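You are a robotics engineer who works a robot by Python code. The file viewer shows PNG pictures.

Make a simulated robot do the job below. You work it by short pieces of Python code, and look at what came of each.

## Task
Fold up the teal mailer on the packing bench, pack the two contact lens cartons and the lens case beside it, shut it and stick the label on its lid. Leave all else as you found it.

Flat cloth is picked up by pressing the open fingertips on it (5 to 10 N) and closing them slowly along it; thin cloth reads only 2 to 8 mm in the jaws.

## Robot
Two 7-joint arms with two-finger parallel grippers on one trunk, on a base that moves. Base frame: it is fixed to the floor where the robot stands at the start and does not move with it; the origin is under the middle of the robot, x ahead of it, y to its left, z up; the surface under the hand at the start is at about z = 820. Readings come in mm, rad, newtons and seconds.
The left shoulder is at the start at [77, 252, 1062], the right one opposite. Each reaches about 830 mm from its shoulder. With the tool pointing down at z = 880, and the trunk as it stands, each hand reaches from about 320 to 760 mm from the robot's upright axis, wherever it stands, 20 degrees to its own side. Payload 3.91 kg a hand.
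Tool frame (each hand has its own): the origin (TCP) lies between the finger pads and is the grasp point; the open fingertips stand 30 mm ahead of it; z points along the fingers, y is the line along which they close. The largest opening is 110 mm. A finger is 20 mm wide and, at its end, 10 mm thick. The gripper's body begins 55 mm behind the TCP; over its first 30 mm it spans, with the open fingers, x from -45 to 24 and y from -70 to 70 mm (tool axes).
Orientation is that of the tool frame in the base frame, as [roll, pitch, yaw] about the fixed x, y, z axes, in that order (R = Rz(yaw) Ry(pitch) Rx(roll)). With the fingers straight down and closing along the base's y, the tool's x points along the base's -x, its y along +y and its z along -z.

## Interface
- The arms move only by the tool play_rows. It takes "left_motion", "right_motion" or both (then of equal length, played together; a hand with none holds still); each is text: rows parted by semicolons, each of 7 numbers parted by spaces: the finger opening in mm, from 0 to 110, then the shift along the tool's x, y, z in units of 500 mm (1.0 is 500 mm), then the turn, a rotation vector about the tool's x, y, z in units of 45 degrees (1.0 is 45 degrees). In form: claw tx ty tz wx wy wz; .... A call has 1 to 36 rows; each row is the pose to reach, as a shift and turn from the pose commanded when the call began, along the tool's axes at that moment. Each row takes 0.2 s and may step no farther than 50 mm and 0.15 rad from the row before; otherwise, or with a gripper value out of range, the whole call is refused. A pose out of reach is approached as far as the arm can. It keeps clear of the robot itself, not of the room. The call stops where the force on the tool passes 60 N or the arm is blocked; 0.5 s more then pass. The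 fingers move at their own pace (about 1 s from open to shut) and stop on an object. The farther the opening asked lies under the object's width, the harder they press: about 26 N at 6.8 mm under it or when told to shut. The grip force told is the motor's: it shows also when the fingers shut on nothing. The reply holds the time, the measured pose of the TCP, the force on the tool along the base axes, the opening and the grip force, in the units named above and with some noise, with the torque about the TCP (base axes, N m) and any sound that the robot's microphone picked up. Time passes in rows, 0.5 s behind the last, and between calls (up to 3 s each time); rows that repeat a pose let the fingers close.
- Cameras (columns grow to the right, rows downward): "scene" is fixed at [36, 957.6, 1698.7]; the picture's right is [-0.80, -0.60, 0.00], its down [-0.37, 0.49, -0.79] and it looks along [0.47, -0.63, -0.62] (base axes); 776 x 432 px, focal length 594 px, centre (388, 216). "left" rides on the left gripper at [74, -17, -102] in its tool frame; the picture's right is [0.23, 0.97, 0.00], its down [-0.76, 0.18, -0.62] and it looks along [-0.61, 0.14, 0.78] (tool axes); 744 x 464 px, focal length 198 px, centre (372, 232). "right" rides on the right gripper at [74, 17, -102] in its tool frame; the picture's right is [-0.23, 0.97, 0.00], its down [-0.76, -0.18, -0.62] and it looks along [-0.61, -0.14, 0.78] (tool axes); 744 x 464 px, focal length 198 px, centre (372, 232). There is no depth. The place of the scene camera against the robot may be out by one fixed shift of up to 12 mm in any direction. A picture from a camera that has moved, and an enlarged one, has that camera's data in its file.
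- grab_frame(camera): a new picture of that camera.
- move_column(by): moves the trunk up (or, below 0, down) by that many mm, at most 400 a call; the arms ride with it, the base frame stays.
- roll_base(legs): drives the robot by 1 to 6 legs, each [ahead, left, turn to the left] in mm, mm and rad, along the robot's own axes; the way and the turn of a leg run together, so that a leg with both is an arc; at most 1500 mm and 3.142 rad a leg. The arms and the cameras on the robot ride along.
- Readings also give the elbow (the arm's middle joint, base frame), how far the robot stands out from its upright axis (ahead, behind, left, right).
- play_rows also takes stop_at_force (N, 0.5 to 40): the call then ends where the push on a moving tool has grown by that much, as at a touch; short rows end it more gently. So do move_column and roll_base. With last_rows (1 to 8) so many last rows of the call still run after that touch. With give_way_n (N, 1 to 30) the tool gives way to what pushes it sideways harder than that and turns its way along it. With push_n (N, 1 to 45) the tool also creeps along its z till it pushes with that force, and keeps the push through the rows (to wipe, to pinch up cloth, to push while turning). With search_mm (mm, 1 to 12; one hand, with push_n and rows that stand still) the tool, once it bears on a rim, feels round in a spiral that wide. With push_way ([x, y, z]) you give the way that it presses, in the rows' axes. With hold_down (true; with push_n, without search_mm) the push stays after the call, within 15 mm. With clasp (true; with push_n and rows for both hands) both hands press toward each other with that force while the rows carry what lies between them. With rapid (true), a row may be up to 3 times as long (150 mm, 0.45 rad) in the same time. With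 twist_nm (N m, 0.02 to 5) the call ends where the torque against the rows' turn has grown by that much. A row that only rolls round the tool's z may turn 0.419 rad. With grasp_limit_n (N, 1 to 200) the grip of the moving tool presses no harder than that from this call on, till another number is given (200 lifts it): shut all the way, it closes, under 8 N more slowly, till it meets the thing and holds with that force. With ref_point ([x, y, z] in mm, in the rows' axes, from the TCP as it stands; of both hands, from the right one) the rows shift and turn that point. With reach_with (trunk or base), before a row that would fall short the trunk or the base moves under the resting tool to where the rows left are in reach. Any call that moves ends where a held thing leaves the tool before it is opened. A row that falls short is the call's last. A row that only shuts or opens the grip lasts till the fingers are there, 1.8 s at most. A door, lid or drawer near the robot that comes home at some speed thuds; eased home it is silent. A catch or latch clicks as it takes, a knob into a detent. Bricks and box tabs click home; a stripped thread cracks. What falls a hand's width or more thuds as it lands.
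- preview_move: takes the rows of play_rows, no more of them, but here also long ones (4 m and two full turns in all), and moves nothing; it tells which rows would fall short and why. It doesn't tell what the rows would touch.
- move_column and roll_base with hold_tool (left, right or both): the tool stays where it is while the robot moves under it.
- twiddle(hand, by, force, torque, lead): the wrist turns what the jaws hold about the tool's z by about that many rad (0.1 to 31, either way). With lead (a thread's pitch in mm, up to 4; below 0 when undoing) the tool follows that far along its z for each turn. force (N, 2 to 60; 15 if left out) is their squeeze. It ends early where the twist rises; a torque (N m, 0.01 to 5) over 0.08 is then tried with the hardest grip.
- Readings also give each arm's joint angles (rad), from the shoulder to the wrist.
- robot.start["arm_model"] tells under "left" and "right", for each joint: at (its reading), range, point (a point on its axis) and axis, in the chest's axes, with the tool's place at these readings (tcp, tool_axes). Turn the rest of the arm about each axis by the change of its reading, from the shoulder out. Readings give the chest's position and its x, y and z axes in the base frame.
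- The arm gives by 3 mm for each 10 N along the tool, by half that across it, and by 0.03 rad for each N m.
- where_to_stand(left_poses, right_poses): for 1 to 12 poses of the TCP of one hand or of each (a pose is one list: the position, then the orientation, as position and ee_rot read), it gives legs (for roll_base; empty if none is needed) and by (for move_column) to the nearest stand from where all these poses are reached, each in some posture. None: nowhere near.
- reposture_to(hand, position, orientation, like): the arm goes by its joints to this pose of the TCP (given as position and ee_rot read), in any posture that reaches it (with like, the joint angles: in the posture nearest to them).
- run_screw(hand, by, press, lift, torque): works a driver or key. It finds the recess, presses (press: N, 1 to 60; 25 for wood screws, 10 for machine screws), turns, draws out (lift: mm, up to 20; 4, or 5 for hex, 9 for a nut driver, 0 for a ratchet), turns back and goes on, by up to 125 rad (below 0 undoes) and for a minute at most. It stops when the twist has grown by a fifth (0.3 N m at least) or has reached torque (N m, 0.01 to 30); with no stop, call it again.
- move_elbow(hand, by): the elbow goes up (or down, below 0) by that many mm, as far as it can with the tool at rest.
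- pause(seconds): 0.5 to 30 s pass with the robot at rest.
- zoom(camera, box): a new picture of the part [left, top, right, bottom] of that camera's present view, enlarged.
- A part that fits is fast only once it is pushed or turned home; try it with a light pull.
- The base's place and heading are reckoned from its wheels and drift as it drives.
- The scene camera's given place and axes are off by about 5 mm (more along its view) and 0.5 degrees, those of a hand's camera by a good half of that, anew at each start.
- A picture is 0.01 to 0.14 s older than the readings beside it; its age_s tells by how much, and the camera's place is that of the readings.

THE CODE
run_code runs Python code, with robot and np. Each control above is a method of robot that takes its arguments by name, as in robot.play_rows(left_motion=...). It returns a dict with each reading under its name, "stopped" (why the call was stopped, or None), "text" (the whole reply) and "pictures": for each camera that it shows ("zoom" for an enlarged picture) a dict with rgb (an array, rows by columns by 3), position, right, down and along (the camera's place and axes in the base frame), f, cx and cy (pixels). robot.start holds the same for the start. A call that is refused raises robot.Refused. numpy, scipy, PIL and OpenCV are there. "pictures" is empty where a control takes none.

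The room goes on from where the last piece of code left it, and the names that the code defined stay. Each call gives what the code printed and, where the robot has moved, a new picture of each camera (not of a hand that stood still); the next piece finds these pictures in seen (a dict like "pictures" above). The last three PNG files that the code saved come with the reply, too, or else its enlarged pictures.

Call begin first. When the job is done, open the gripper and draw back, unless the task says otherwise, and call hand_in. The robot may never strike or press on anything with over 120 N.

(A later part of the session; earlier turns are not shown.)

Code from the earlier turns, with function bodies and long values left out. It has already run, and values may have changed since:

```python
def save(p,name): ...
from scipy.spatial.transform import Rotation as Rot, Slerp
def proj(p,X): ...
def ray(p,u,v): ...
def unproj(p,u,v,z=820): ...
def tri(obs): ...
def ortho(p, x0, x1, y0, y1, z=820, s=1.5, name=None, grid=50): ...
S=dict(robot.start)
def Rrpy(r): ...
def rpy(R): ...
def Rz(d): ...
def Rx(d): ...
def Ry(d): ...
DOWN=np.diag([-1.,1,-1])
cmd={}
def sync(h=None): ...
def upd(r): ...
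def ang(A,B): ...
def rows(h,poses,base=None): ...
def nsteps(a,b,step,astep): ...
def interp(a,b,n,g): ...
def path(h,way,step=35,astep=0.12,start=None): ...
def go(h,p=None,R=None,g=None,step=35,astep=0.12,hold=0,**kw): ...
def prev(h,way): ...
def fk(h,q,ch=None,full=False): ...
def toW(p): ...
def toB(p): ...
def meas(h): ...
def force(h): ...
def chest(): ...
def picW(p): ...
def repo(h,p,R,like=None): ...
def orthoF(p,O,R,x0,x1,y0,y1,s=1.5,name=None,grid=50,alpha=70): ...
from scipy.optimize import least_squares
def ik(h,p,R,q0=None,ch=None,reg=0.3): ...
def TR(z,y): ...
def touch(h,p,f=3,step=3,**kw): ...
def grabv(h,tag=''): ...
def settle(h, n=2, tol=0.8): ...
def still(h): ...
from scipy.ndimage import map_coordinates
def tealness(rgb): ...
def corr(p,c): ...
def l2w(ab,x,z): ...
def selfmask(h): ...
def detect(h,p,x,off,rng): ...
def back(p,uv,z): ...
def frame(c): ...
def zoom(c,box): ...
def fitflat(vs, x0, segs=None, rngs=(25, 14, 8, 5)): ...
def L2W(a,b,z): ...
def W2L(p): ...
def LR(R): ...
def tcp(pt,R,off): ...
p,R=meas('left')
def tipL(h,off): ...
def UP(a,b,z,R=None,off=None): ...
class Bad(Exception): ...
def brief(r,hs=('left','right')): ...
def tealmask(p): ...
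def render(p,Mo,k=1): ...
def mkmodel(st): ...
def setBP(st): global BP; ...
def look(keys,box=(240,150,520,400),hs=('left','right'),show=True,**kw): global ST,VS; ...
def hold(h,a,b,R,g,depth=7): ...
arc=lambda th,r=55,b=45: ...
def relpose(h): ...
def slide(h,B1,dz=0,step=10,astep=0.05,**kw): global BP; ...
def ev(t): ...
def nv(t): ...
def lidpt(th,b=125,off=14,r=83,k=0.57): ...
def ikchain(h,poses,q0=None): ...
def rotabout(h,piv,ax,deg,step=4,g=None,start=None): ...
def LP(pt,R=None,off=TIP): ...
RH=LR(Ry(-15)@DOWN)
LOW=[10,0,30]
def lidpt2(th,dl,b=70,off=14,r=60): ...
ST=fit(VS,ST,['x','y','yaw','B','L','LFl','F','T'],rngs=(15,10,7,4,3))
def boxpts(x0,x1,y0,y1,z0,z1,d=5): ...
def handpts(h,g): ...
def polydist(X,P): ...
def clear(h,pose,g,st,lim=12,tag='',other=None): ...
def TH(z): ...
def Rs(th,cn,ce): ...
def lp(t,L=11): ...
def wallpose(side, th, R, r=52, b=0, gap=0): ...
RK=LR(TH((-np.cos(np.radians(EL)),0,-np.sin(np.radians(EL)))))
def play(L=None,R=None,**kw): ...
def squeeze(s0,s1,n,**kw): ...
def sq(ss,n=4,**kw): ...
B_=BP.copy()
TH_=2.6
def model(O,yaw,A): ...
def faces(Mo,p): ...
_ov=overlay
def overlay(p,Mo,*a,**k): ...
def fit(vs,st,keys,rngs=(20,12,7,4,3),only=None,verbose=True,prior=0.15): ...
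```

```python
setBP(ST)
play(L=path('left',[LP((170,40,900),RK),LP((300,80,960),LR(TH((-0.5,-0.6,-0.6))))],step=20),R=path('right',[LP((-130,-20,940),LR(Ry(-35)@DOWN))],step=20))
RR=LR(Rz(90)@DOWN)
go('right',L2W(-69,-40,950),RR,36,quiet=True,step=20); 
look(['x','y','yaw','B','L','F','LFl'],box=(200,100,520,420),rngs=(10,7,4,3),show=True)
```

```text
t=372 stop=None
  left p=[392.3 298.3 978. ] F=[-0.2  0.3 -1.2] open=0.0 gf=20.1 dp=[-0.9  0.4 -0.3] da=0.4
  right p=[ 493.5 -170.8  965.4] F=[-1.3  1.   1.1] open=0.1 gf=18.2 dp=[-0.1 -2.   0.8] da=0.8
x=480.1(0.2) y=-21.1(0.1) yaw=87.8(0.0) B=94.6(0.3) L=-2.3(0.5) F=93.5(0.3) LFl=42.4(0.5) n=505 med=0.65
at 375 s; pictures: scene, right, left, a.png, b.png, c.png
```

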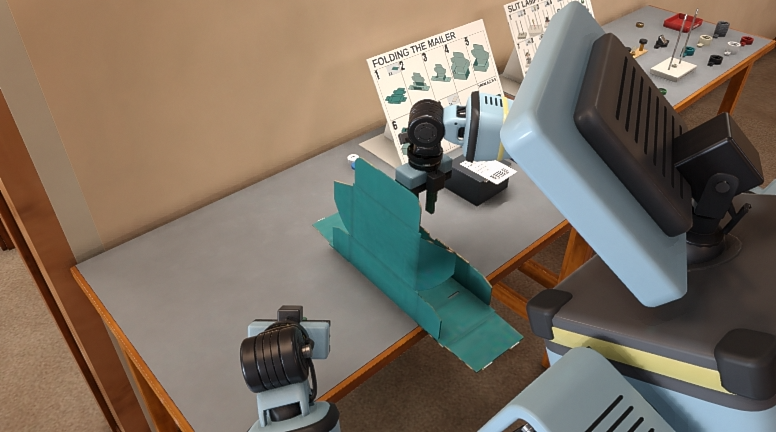

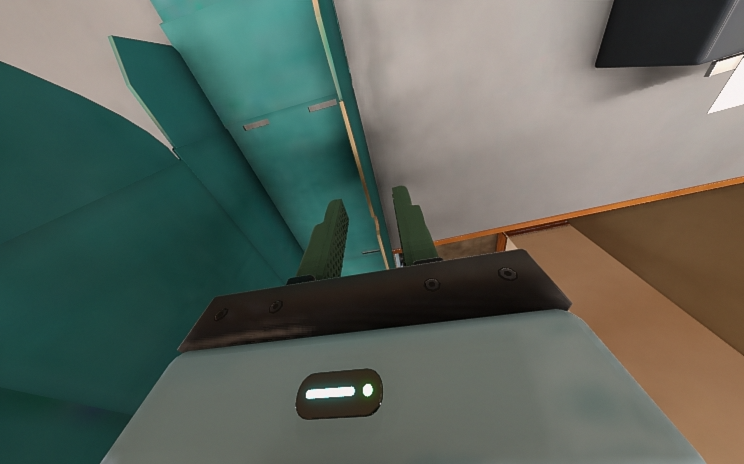

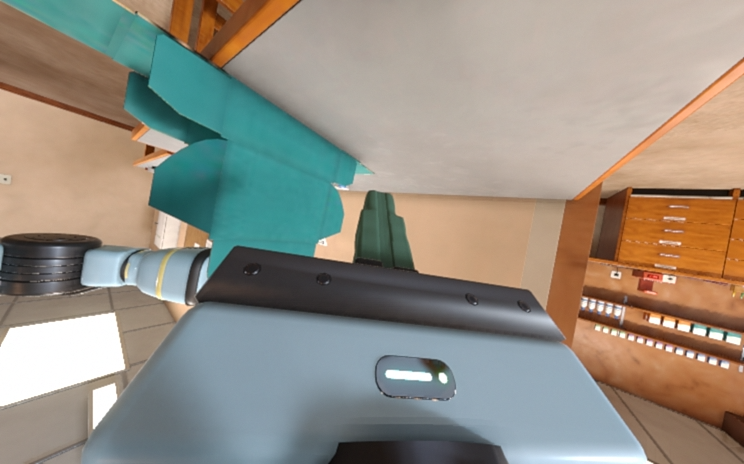

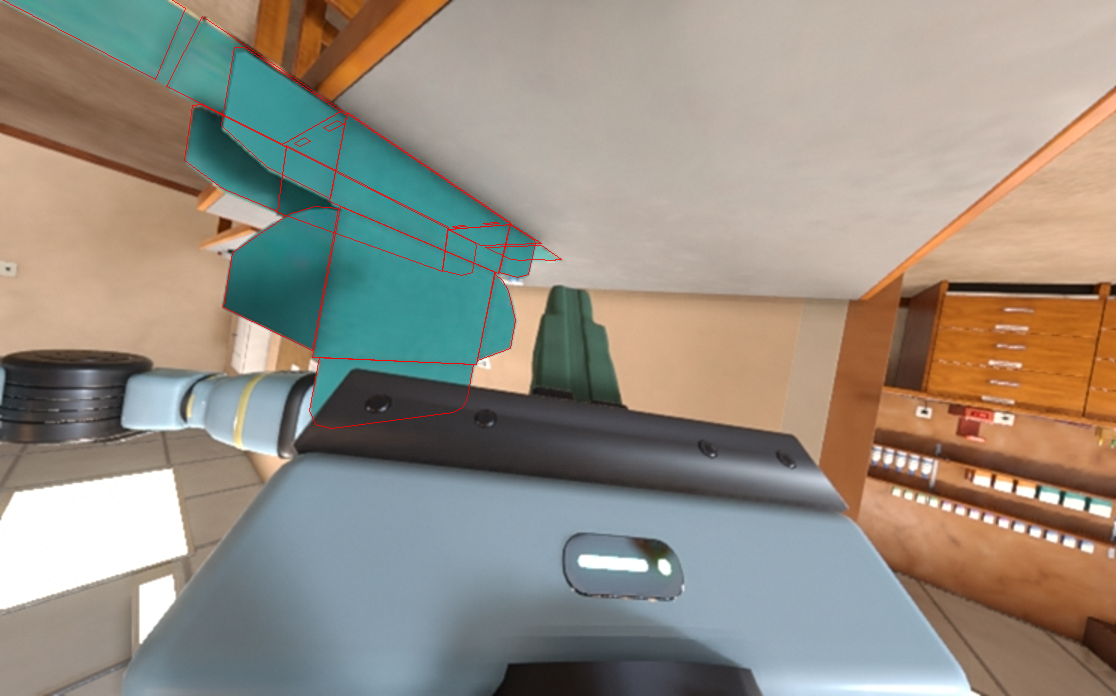

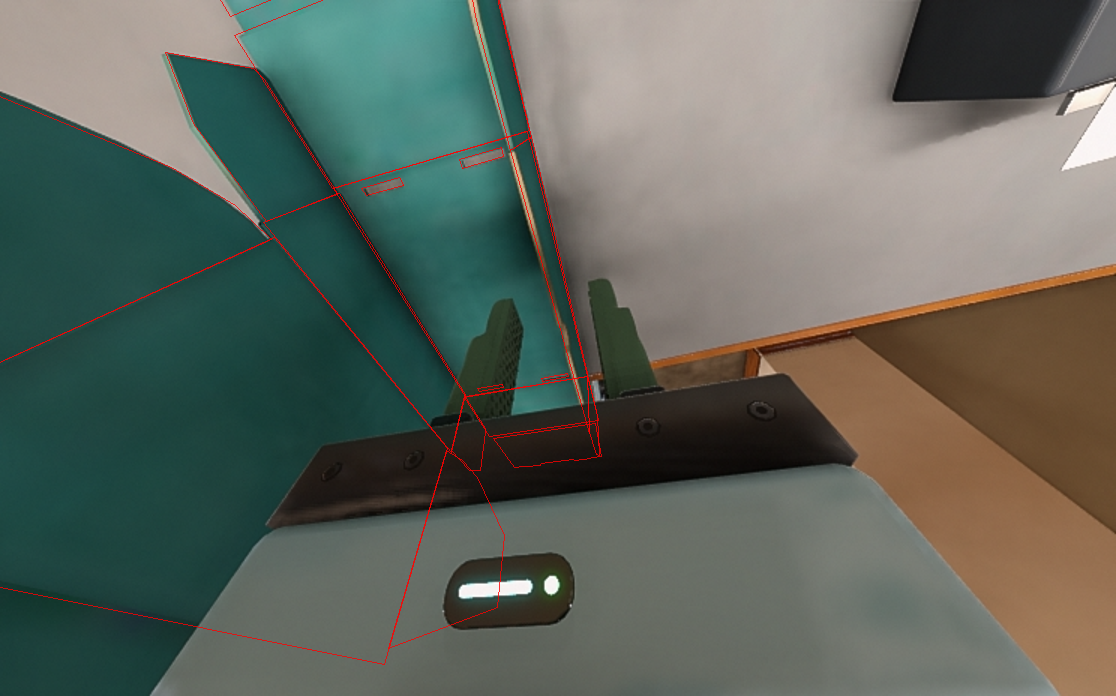

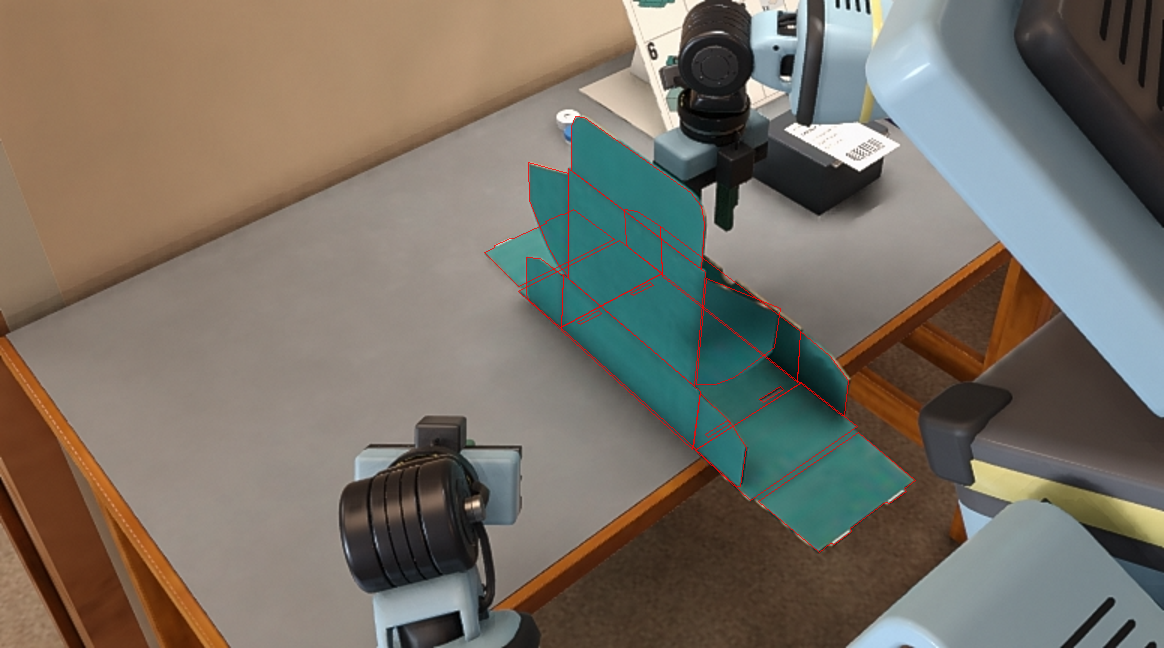

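```python
RR=LR(Rz(90)@DOWN)
go('left',[400,400,1000],Ry(-25)@DOWN,quiet=True)
settle('right'); go('right',L2W(-69,-40,880),RR,step=12,quiet=True); settle('right')
go('right',g=0,hold=6)
slide('right',[485,5,60],dz=0.5); slide('right',[462,20,0.9])
play(R=rotabout('right',(-69.5,0,821.5),(0,1,0),-19,step=3),quiet=True)
play(R=rotabout('right',(-69.5,0,821.5),(0,1,0),19,step=4),quiet=True)
go('right',g=36,hold=4,quiet=True); go('right',cmd['right'][0]+[0,0,70],step=15,quiet=True)
ST.update(F=89)
look(['x','y','yaw','B','L','F','LFl'],box=(200,100,520,420),rngs=(12,7,4,3),show=True)
```

```text
PREVIEW: left hand would fall short: row 5, 6, 7, 8 (row 5: joint 6, 7 at its end (1 is at the shoulder); short by 9.0 mm and 0.087 rad; another posture of the arm reaches the last pose; with reach_with the robot looks for a place from which the rows are in reach)
Traceback (most recent call last):
  File "code50", line 3, in <module>
    go('left',[400,400,1000],Ry(-25)@DOWN,quiet=True)
    ~~^^^^^^^^^^^^^^^^^^^^^^^^^^^^^^^^^^^^^^^^^^^^^^^
  File "code4", line 61, in go
    return play(**{h[0].upper():P},**kw)
  File "code45", line 5, in play
    r=_play1(L=L,R=R,**kw)
  File "code24", line 10, in play
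    if 'every row is in reach' not in t: print('PREVIEW:',t); raise Bad('preview')
                                                              ^^^^^^^^^^^^^^^^^^^^
Bad: preview
at 375 s; pictures: scene
```

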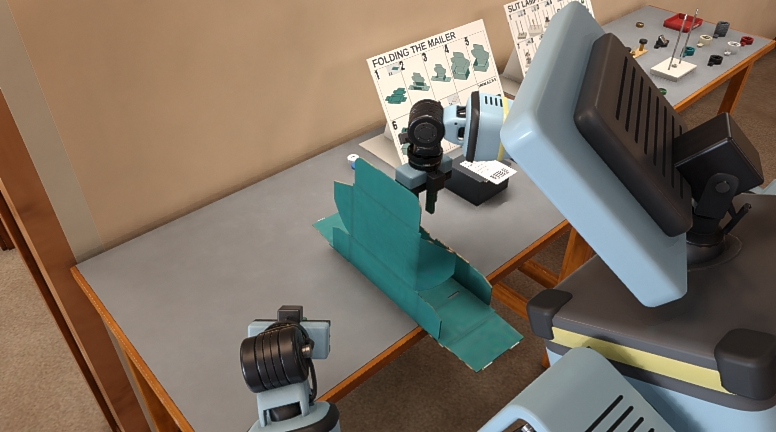

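```python
print(S['left_joint angles'])
go('left',[430,430,1020],step=25)
print(S['left_joint angles'])
QL=[1.9,0.9,-1.5,1.9,1.3,-1.3,1.0]
q,e=ik('left',[420,450,1020],Ry(-25)@DOWN,QL); print(np.round(q,2).tolist(),e)
repo('left',[420,450,1020],Ry(-25)@DOWN,like=q); print(S['left_joint angles'])
```

```text
[0.805, 0.574, 0.066, 2.124, -2.051, 1.504, 2.883]
t=377 stop=None
  left p=[ 427.7  430.8 1020.5] F=[ 0.8 -0.4 -1.2] open=0.0 gf=20.0 dp=[-2.3  0.8  0.5] da=0.4
[0.955, 0.749, 0.201, 1.756, -1.812, 1.571, 2.618]
[2.03, 1.27, -1.4, 1.82, 1.38, -1.36, 0.56] 0.00035967591513851776
t=384 stop=None
  left p=[ 419.3  450.8 1020.1] F=[ 0.2 -0.7 -0.5] open=0.0 gf=20.3 dp=[0. 0. 0.] da=0.0
[1.953, 1.269, -1.304, 1.824, 1.367, -1.384, 0.552]
at 384 s; pictures: scene, left
```

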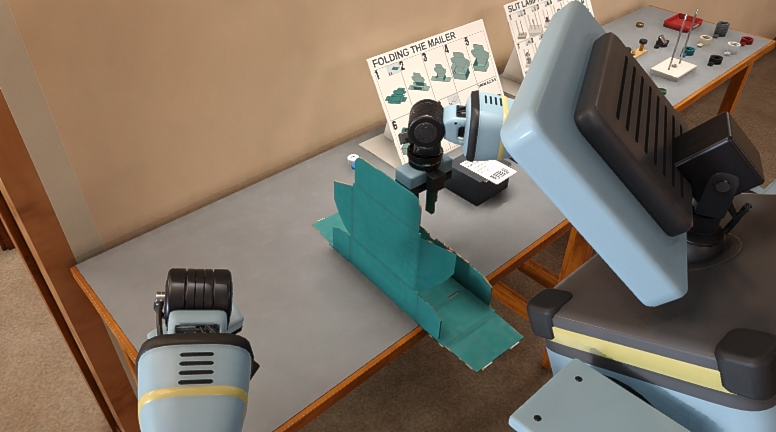

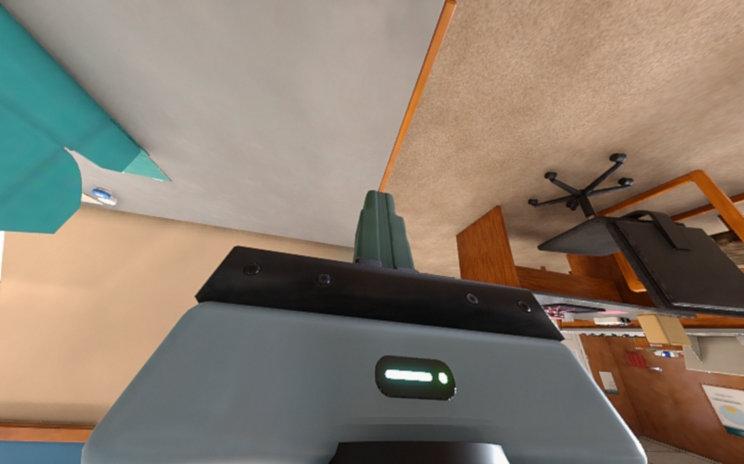

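```python
print(S['right_joint angles'])
go('left',[420,430,1020],Rz(-60)@Ry(-10)@DOWN,quiet=True)
settle('right'); go('right',L2W(-69,-40,880),RR,step=12,quiet=True); settle('right')
go('right',g=0,hold=6)
slide('right',[485,5,60],dz=0.5); slide('right',[462,20,0.9])
play(R=rotabout('right',(-69.5,0,821.5),(0,1,0),-19,step=3),quiet=True)
play(R=rotabout('right',(-69.5,0,821.5),(0,1,0),19,step=4),quiet=True)
go('right',g=36,hold=4,quiet=True); go('right',cmd['right'][0]+[0,0,70],step=15,quiet=True)
ST.update(F=89)
look(['x','y','yaw','B','L','F','LFl'],box=(200,100,520,420),rngs=(12,7,4,3),show=True)
```

```text
[2.035, 0.241, -1.559, 0.99, 1.567, -1.578, -2.349]
t=391 stop=None
  right p=[517.3 -93.  880.1] F=[ 0.3 -1.   0. ] open=2.7 gf=26.0 dp=[-0.1 -1.5  0.1] da=0.5
t=394 stop=None
  right p=[483.6 -75.3 880.9] F=[ 0.4  0.3 -0.2] open=2.7 gf=26.3 dp=[-1.5 -0.6  0.4] da=0.7
t=398 stop=None
  right p=[391.9 -23.1 880.9] F=[-0.8 -0.3  0.8] open=2.7 gf=26.4 dp=[-1.7 -2.   0.4] da=0.7
x=461.7(0.2) y=16.6(0.2) yaw=1.1(0.1) B=90.1(0.4) L=-0.7(0.5) F=87.7(5.1) LFl=39.6(0.4) n=255 med=0.60
at 405 s; pictures: scene, right, left, a.png, b.png, c.png
```

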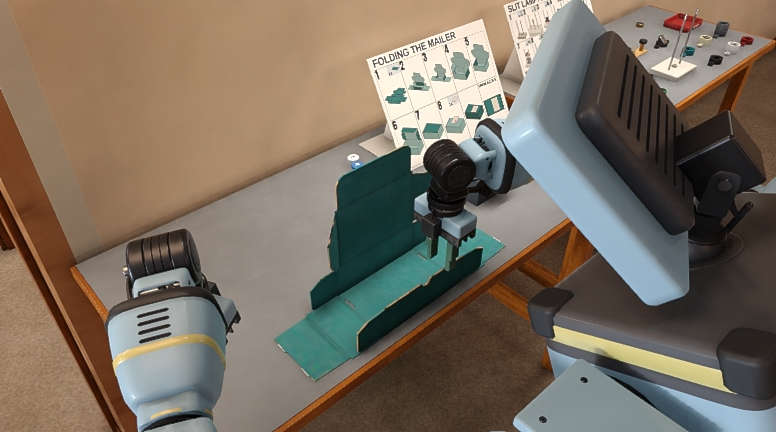

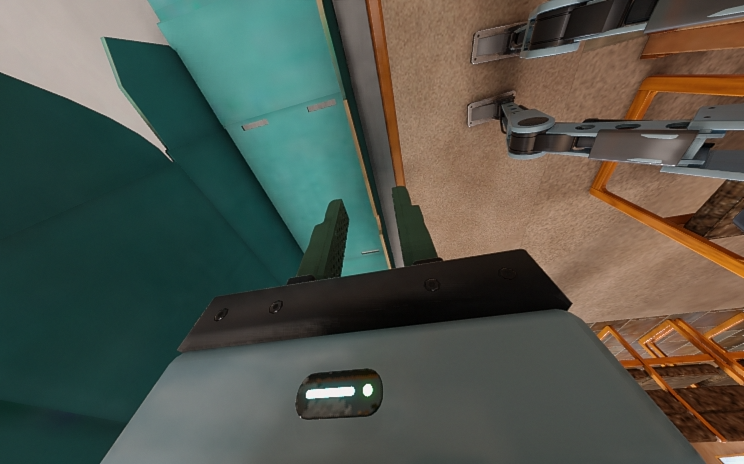

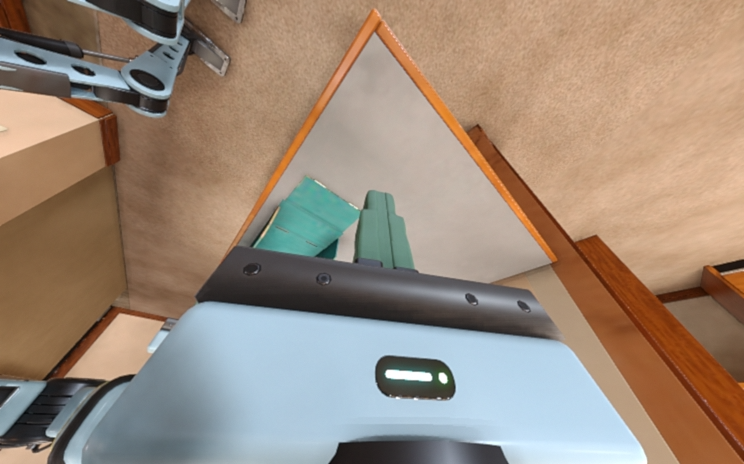

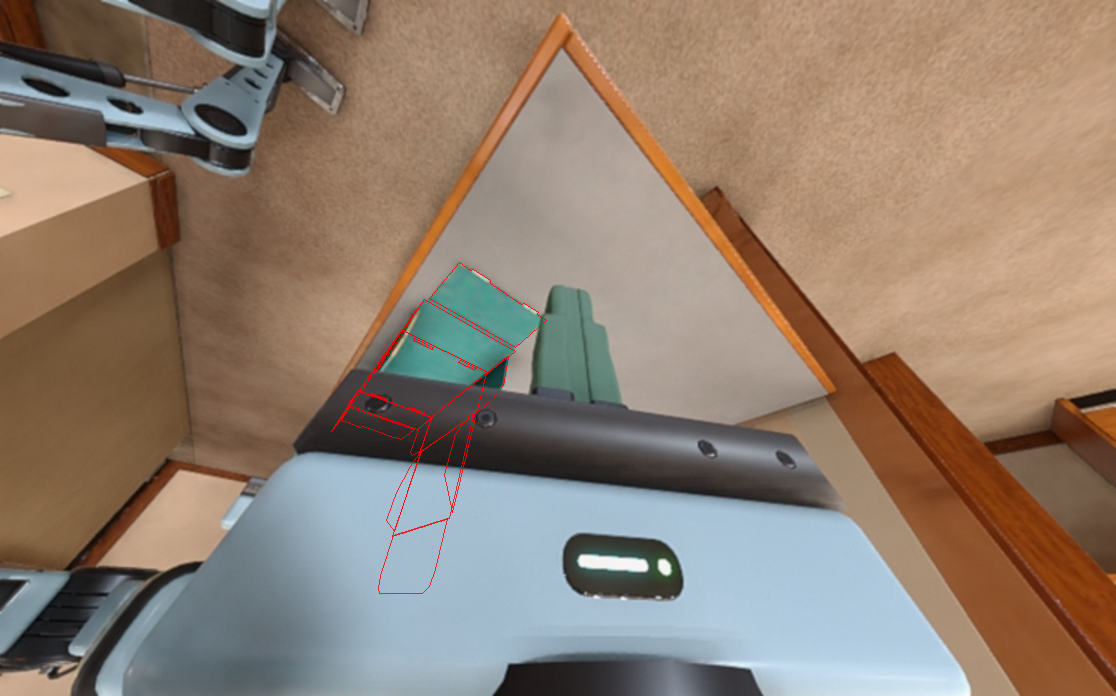

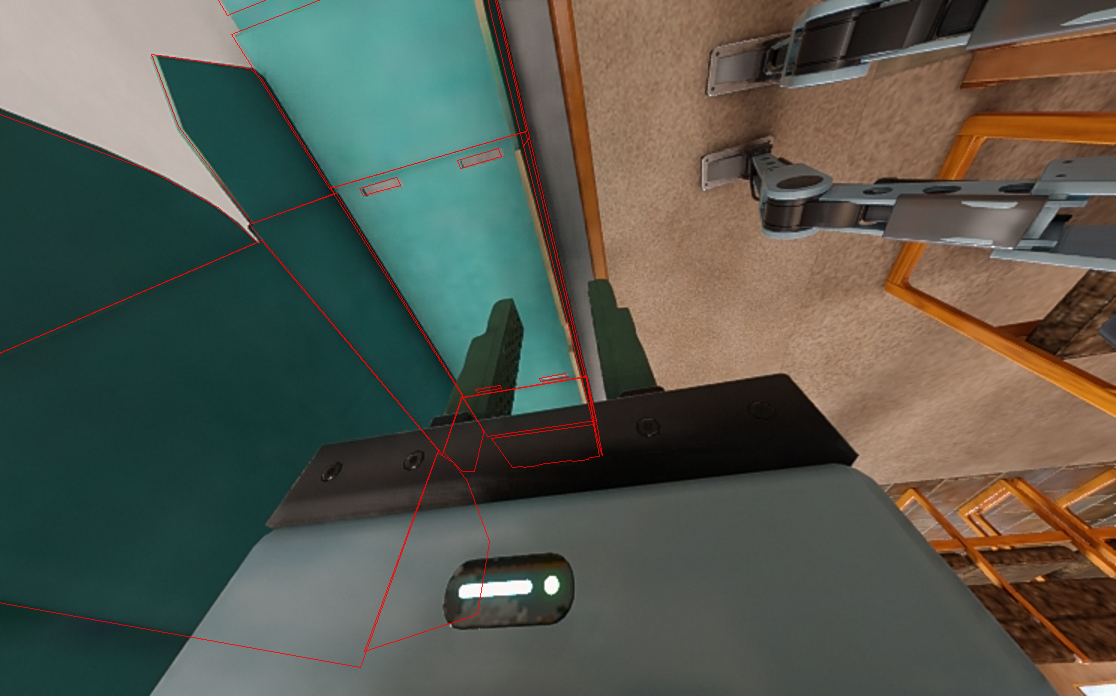

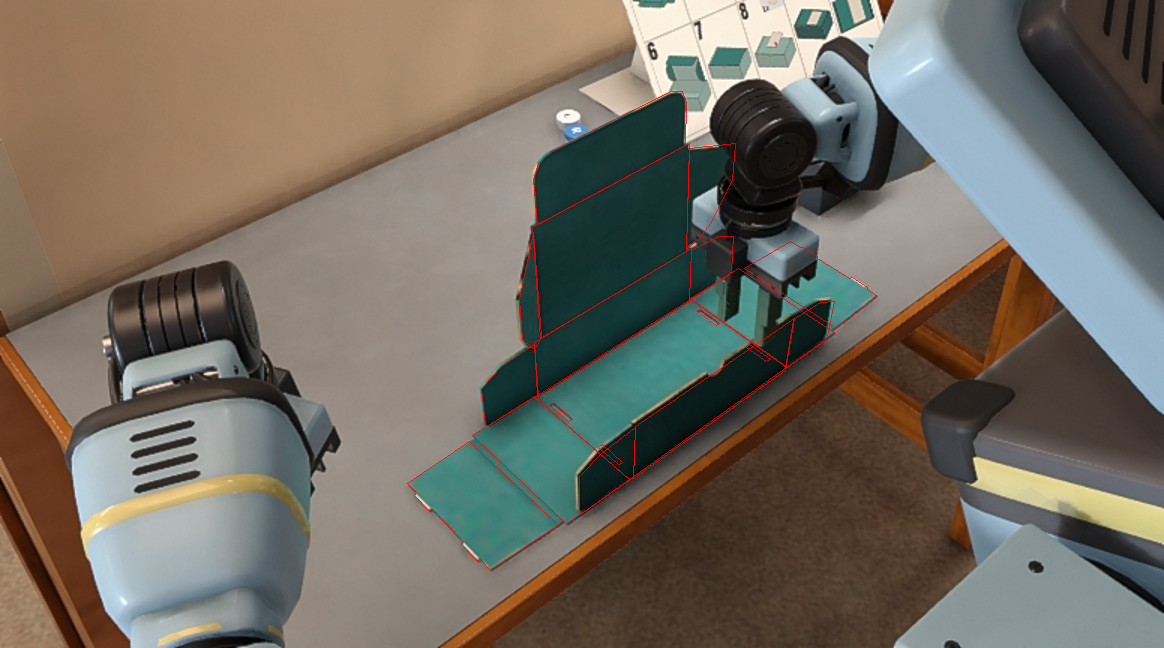

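```python
def hold(h,a,b,R,g,depth=9,z0=955):
    go(h,L2W(a,b,z0),R,g,quiet=True,step=20); go(h,L2W(a,b,866),quiet=True,step=20); settle(h)
    go(h,L2W(a,b,852.6-depth),step=4,hold=2)
def unhold(h,z=960):
    sync(h); p=cmd[h][0].copy(); go(h,p+[0,0,10],step=4,quiet=True); p[2]=z; go(h,p,step=20,quiet=True)
ST['F']=90.5
go('right',L2W(-60,-40,955),LR(Rz(45)@DOWN),quiet=True)
hold('right',-12,-25,LR(DOWN),100)
def onpanel(st,name,ab,zdir,ydir,h=-1.3):
    Q,t=mkmodel(st)['T'+name+'_']; return Q@np.array([*ab,h])+t,Q@TR(zdir,ydir)
def flap_pose(st,d=137): return onpanel(st,'LFl',(225,d),(0,-1,0),(0,0,-1))
p,R=flap_pose(ST); print(np.round(R,2))
st2={**ST,'B':82,'L':-22,'LFl':-25}
for s,d in ((ST,215),(ST,137),(st2,137)): clear('left',flap_pose(s,d),30,s,lim=20,other=(*meas('right'),100))
ikchain('left',[flap_pose(ST,215),flap_pose(ST),flap_pose(st2)])
```

```text
t=413 stop=None
  right p=[450.4  -9.  853.8] F=[-2.  -2.  19.8] open=99.8 gf=0.2 dp=[ 0.2 -0.4 10.2] da=0.3
[[-0.   0.8  0.7]
 [-0.   0.7 -0.8]
 [-1.  -0.  -0. ]]
 
 tip-L 17; tip-LFl 14; finger-LFl 14
 tip-L 17; tip-LFl 14; finger-LFl 14
[0.99, 0.87, -0.68, 1.87, 1.93, -0.24, -0.91] err 0.0 elbow [ 72.7 518.2 953.3] wrist [329.1 348.5 979.4]
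[1.21, 0.71, -0.88, 1.69, 1.77, -0.19, -0.76] err 0.0 elbow [133.8 473.9 955. ] wrist [380.  289.4 978.8]
[1.66, 0.14, -0.55, 0.19, 2.26, -1.72, -1.24] err 85.4 elbow [ 256.   305.7 1040.1] wrist [549.5 334.2 949.2]
at 413 s; pictures: scene, right
```

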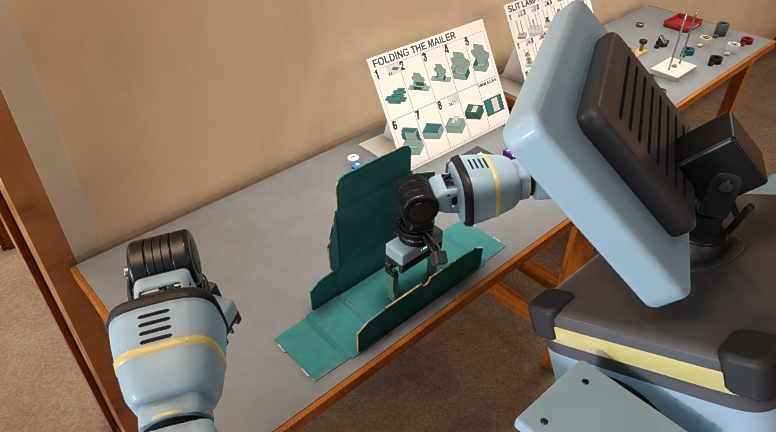

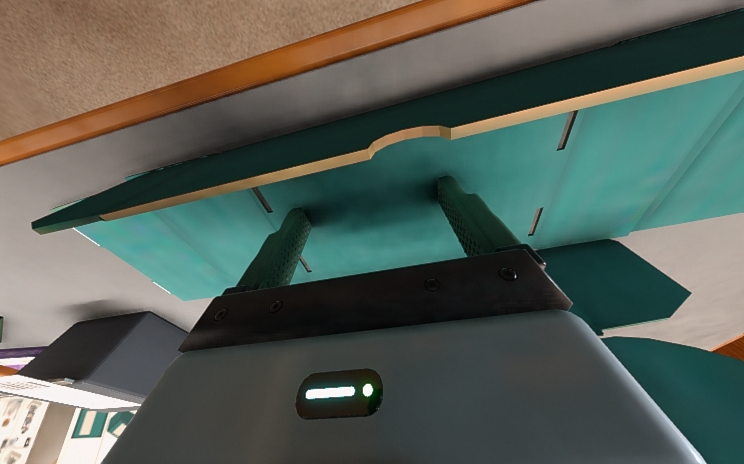

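```python
unhold('right')
go('right',L2W(-130,-45,955),quiet=True)
r=upd(robot.roll_base(legs=[[110,0,0]])); sync(); print(toW([*r['robot x, y, heading'][:2],0]),r['robot x, y, heading'][2],chest()[0])
def flap_pose(st,back=0,ang=50): 
    z=np.array([-np.cos(np.radians(ang)),-np.sin(np.radians(ang)),0]); return onpanel(st,'LFl',np.array([232,143])-z[:2]*back,z,(0,0,-1))
p,R=flap_pose(ST); print(np.round(R,2))
st2={**ST,'B':84,'L':-20,'LFl':-25}
for s,d in ((ST,75),(ST,0),(st2,0)): clear('left',flap_pose(s,d),30,s,lim=20,other=(L2W(-12,-25,853),LR(DOWN),100))
ikchain('left',[flap_pose(ST,75),flap_pose(ST),flap_pose(st2)])
```

```text
[-11.1  21.7   0. ] -0.197 [  35.3   21.3 1147.1]
[[-0.4  0.8  0.5]
 [ 0.5  0.7 -0.6]
 [-0.8 -0.  -0.7]]
 
 tip-LFl 14; finger-LFl 14
 tip-LFl 14; finger-LFl 14
[1.5, 1.07, -0.88, 2.29, 1.29, -1.05, 0.29] err 0.0 elbow [ 216.4  554.8 1062.6] wrist [ 369.6  303.8 1156.3]
[1.46, 0.89, -0.98, 2.16, 1.1, -1.02, 0.31] err 0.0 elbow [ 253.9  516.  1026.6] wrist [ 406.6  260.3 1107.7]
[1.91, 0.12, -1.65, 0.19, 2.61, -2.01, -1.54] err 7.2 elbow [ 383.9  284.1 1093.3] wrist [ 689.6  293.2 1051.7]
at 418 s; pictures: scene, right, left
```

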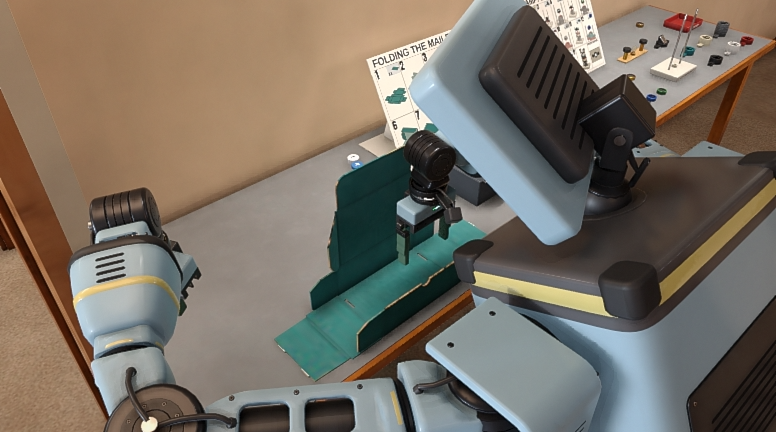

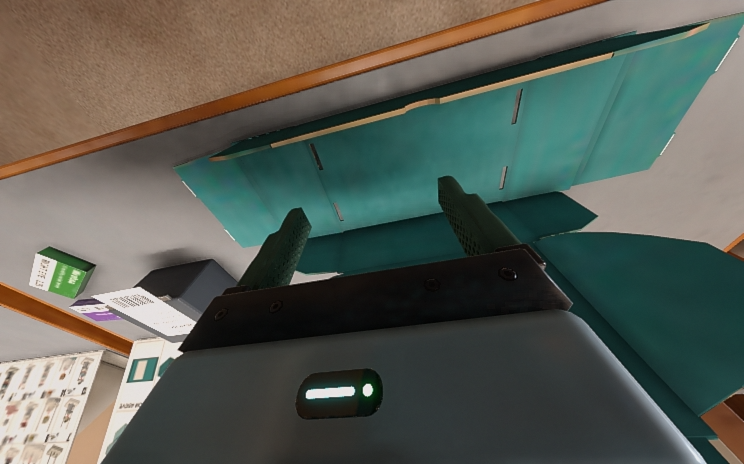

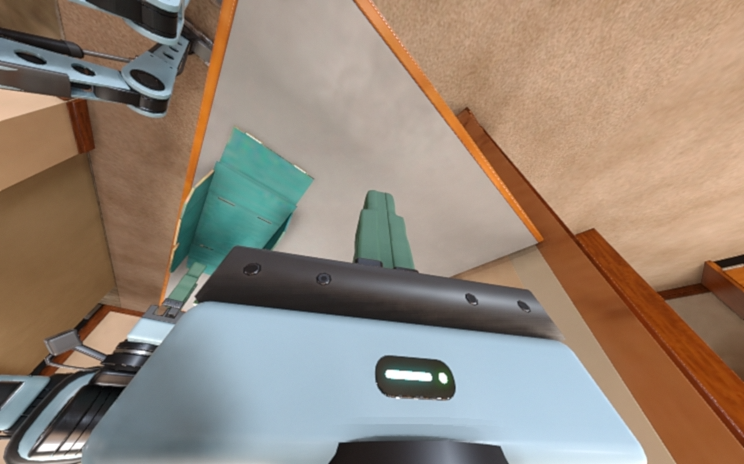

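```python
go('left',L2W(-30,260,1050),Rz(-40)@Ry(-15)@DOWN,30,quiet=True)
look(['x','y','yaw','B','L','LFl'],box=(200,100,520,420),rngs=(10,7,4,3),show=False)
hold('right',-12,-25,LR(DOWN),100)
play(L=path('left',[(*flap_pose(ST,75),30)],step=20)); settle('left')
look(['x','y','yaw','B','L','LFl'],box=(200,100,520,420),rngs=(7,4,3),show=True)
```

```text
x=462.7(0.1) y=17.3(0.2) yaw=1.6(0.0) B=90.0(0.4) L=-0.1(0.5) LFl=39.9(0.4) n=477 med=0.57
t=425 stop=None
  right p=[453.9  -5.5 853.3] F=[-2.3 -4.1 22. ] open=99.8 gf=0.2 dp=[2.6 2.5 9.7] da=0.3
t=427 stop=None
  left p=[ 461.   193.7 1032.9] F=[ 0.7  0.2 -0.5] open=29.9 gf=0.1 dp=[-0.6 -0.1  0.3] da=0.4
x=462.6(0.1) y=16.7(0.2) yaw=1.6(0.0) B=89.4(0.4) L=0.2(0.6) LFl=40.1(0.4) n=260 med=0.52
at 429 s; pictures: scene, right, left, a.png, b.png, c.png
```

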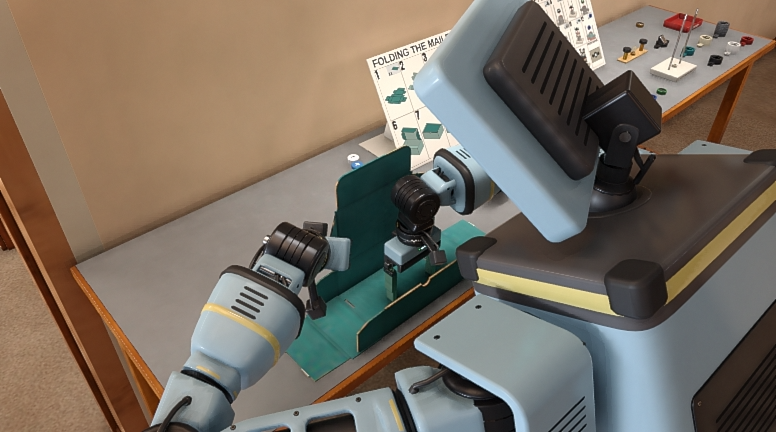

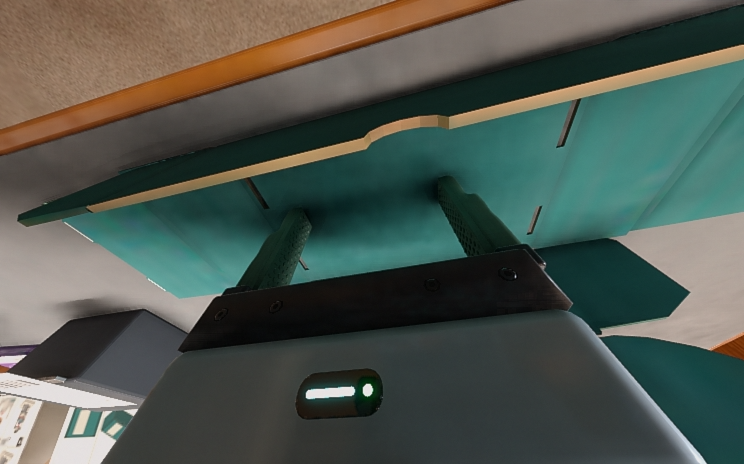

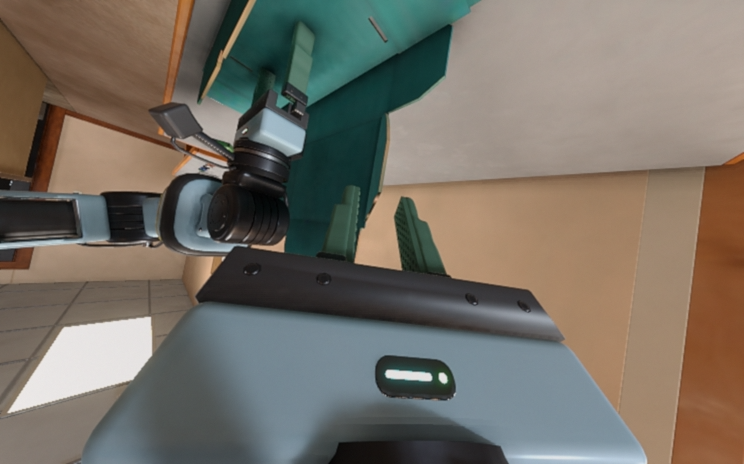

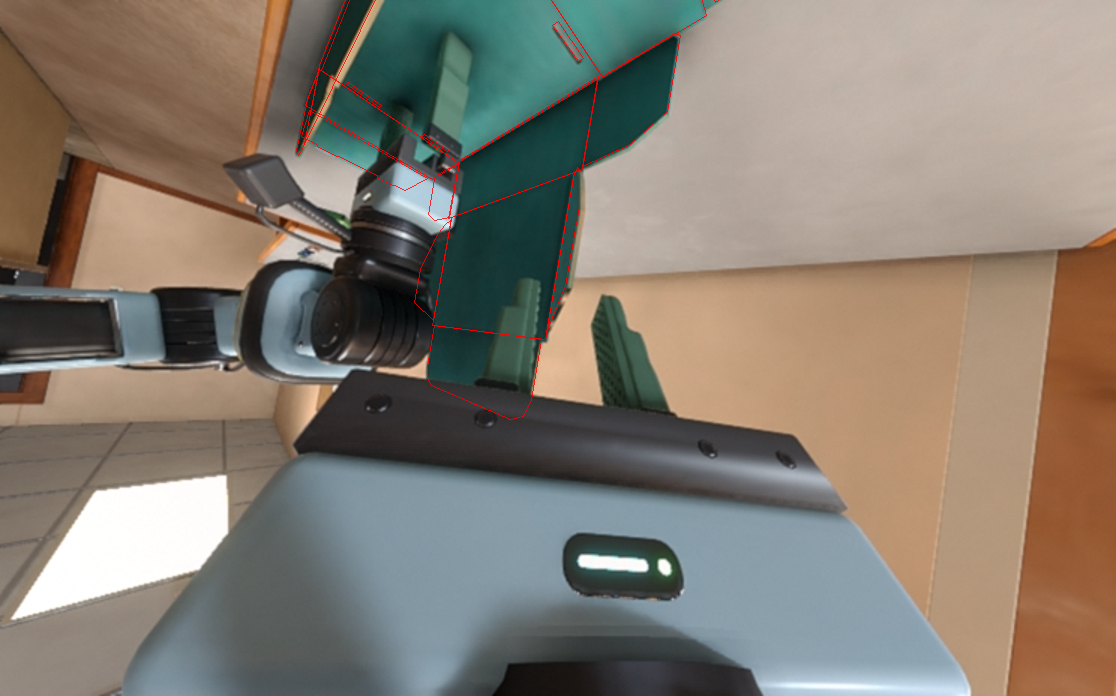

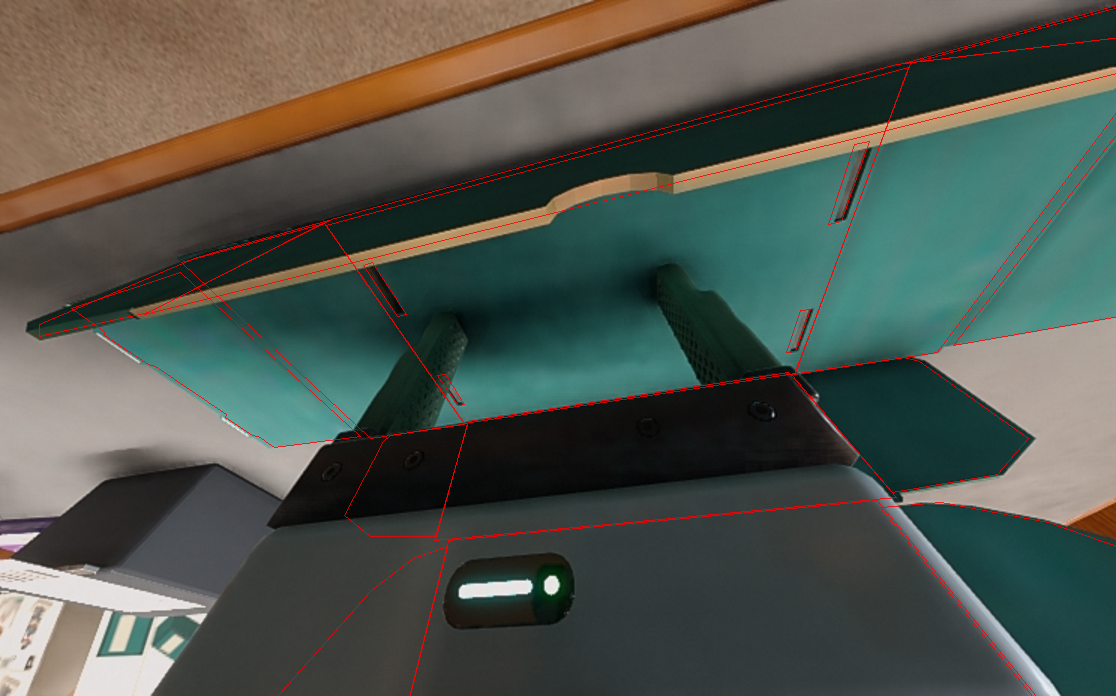

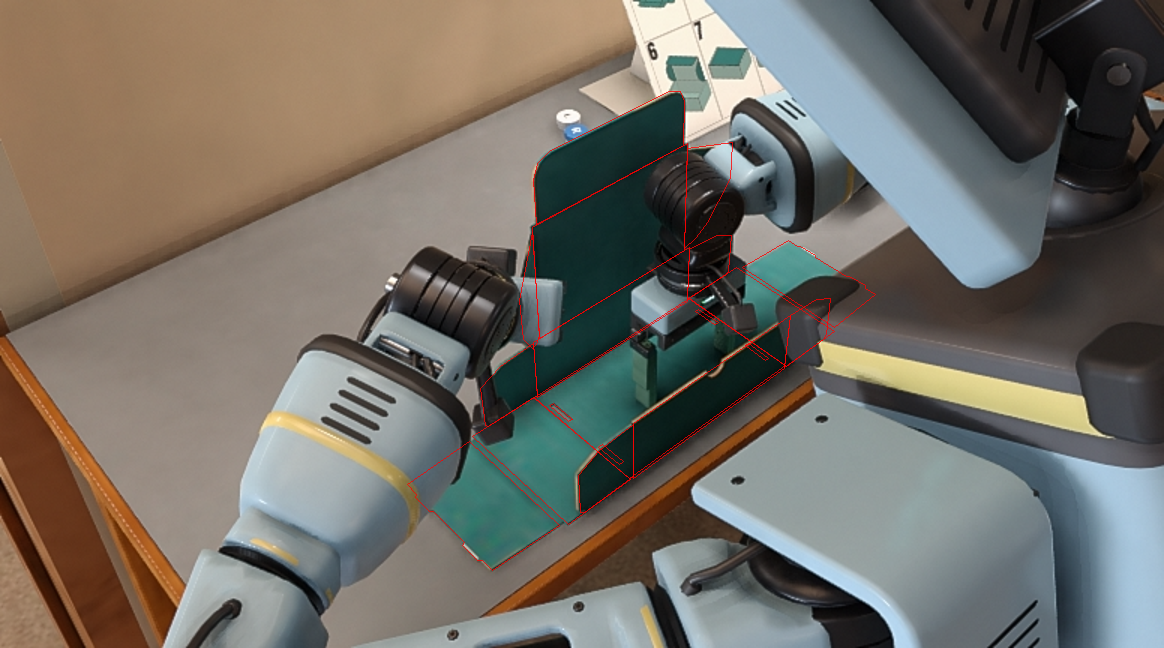

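```python
def morph(fn,s0,changes,g,n=None):
    P=[]; s=dict(s0)
    for ch in changes:
        m=n or int(np.ceil(max(abs(ch[k]-s.get(k,0)) for k in ch)/4)); s1={**s,**ch}
        for t in np.linspace(0,1,m+1)[1:]:
            P.append((*fn({**s,**{k:s.get(k,0)+(s1[k]-s.get(k,0))*t for k in ch}}),g))
        s=s1
    return P,s
play(L=path('left',[(*flap_pose(ST,0),30)],step=12),quiet=True); go('left',g=0,hold=5)
P,s=morph(flap_pose,ST,[{'LFl':-26},{'LFl':5},{'B':85,'L':-28},{'B':89,'L':-8,'LFl':0}],0)
play(L=P); 
go('left',g=30,hold=4,quiet=True); play(L=path('left',[(*flap_pose(s,80),30)],step=15),quiet=True)
ST=s; upd(robot.pause(seconds=2))
look(['x','y','yaw','B','L','LFl'],box=(200,100,520,420),rngs=(15,10,7,4,3),show=False)
overlay(VS[0][1],mkmodel(ST),'a.png',k=1.5);overlay(VS[2][1],mkmodel(ST),'b.png',k=1.5); print(force('right'))
```

```text
t=433 stop=None
  left p=[500.1 150.9 985.7] F=[ 1.6 -1.1 -1.6] open=2.4 gf=26.2 dp=[-0.2  0.7  1.3] da=0.3
t=442 stop=None
  left p=[542.  164.2 983.8] F=[1. 2. 0.] open=2.4 gf=26.0 dp=[-1.3  2.2  0.7] da=0.2
x=461.5(0.1) y=18.1(0.2) yaw=1.5(0.0) B=90.0(0.3) L=-6.0(0.4) LFl=1.1(0.4) n=397 med=0.66
[-2.1 -0.2 19.3]
at 448 s; pictures: scene, left, a.png, b.png
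```

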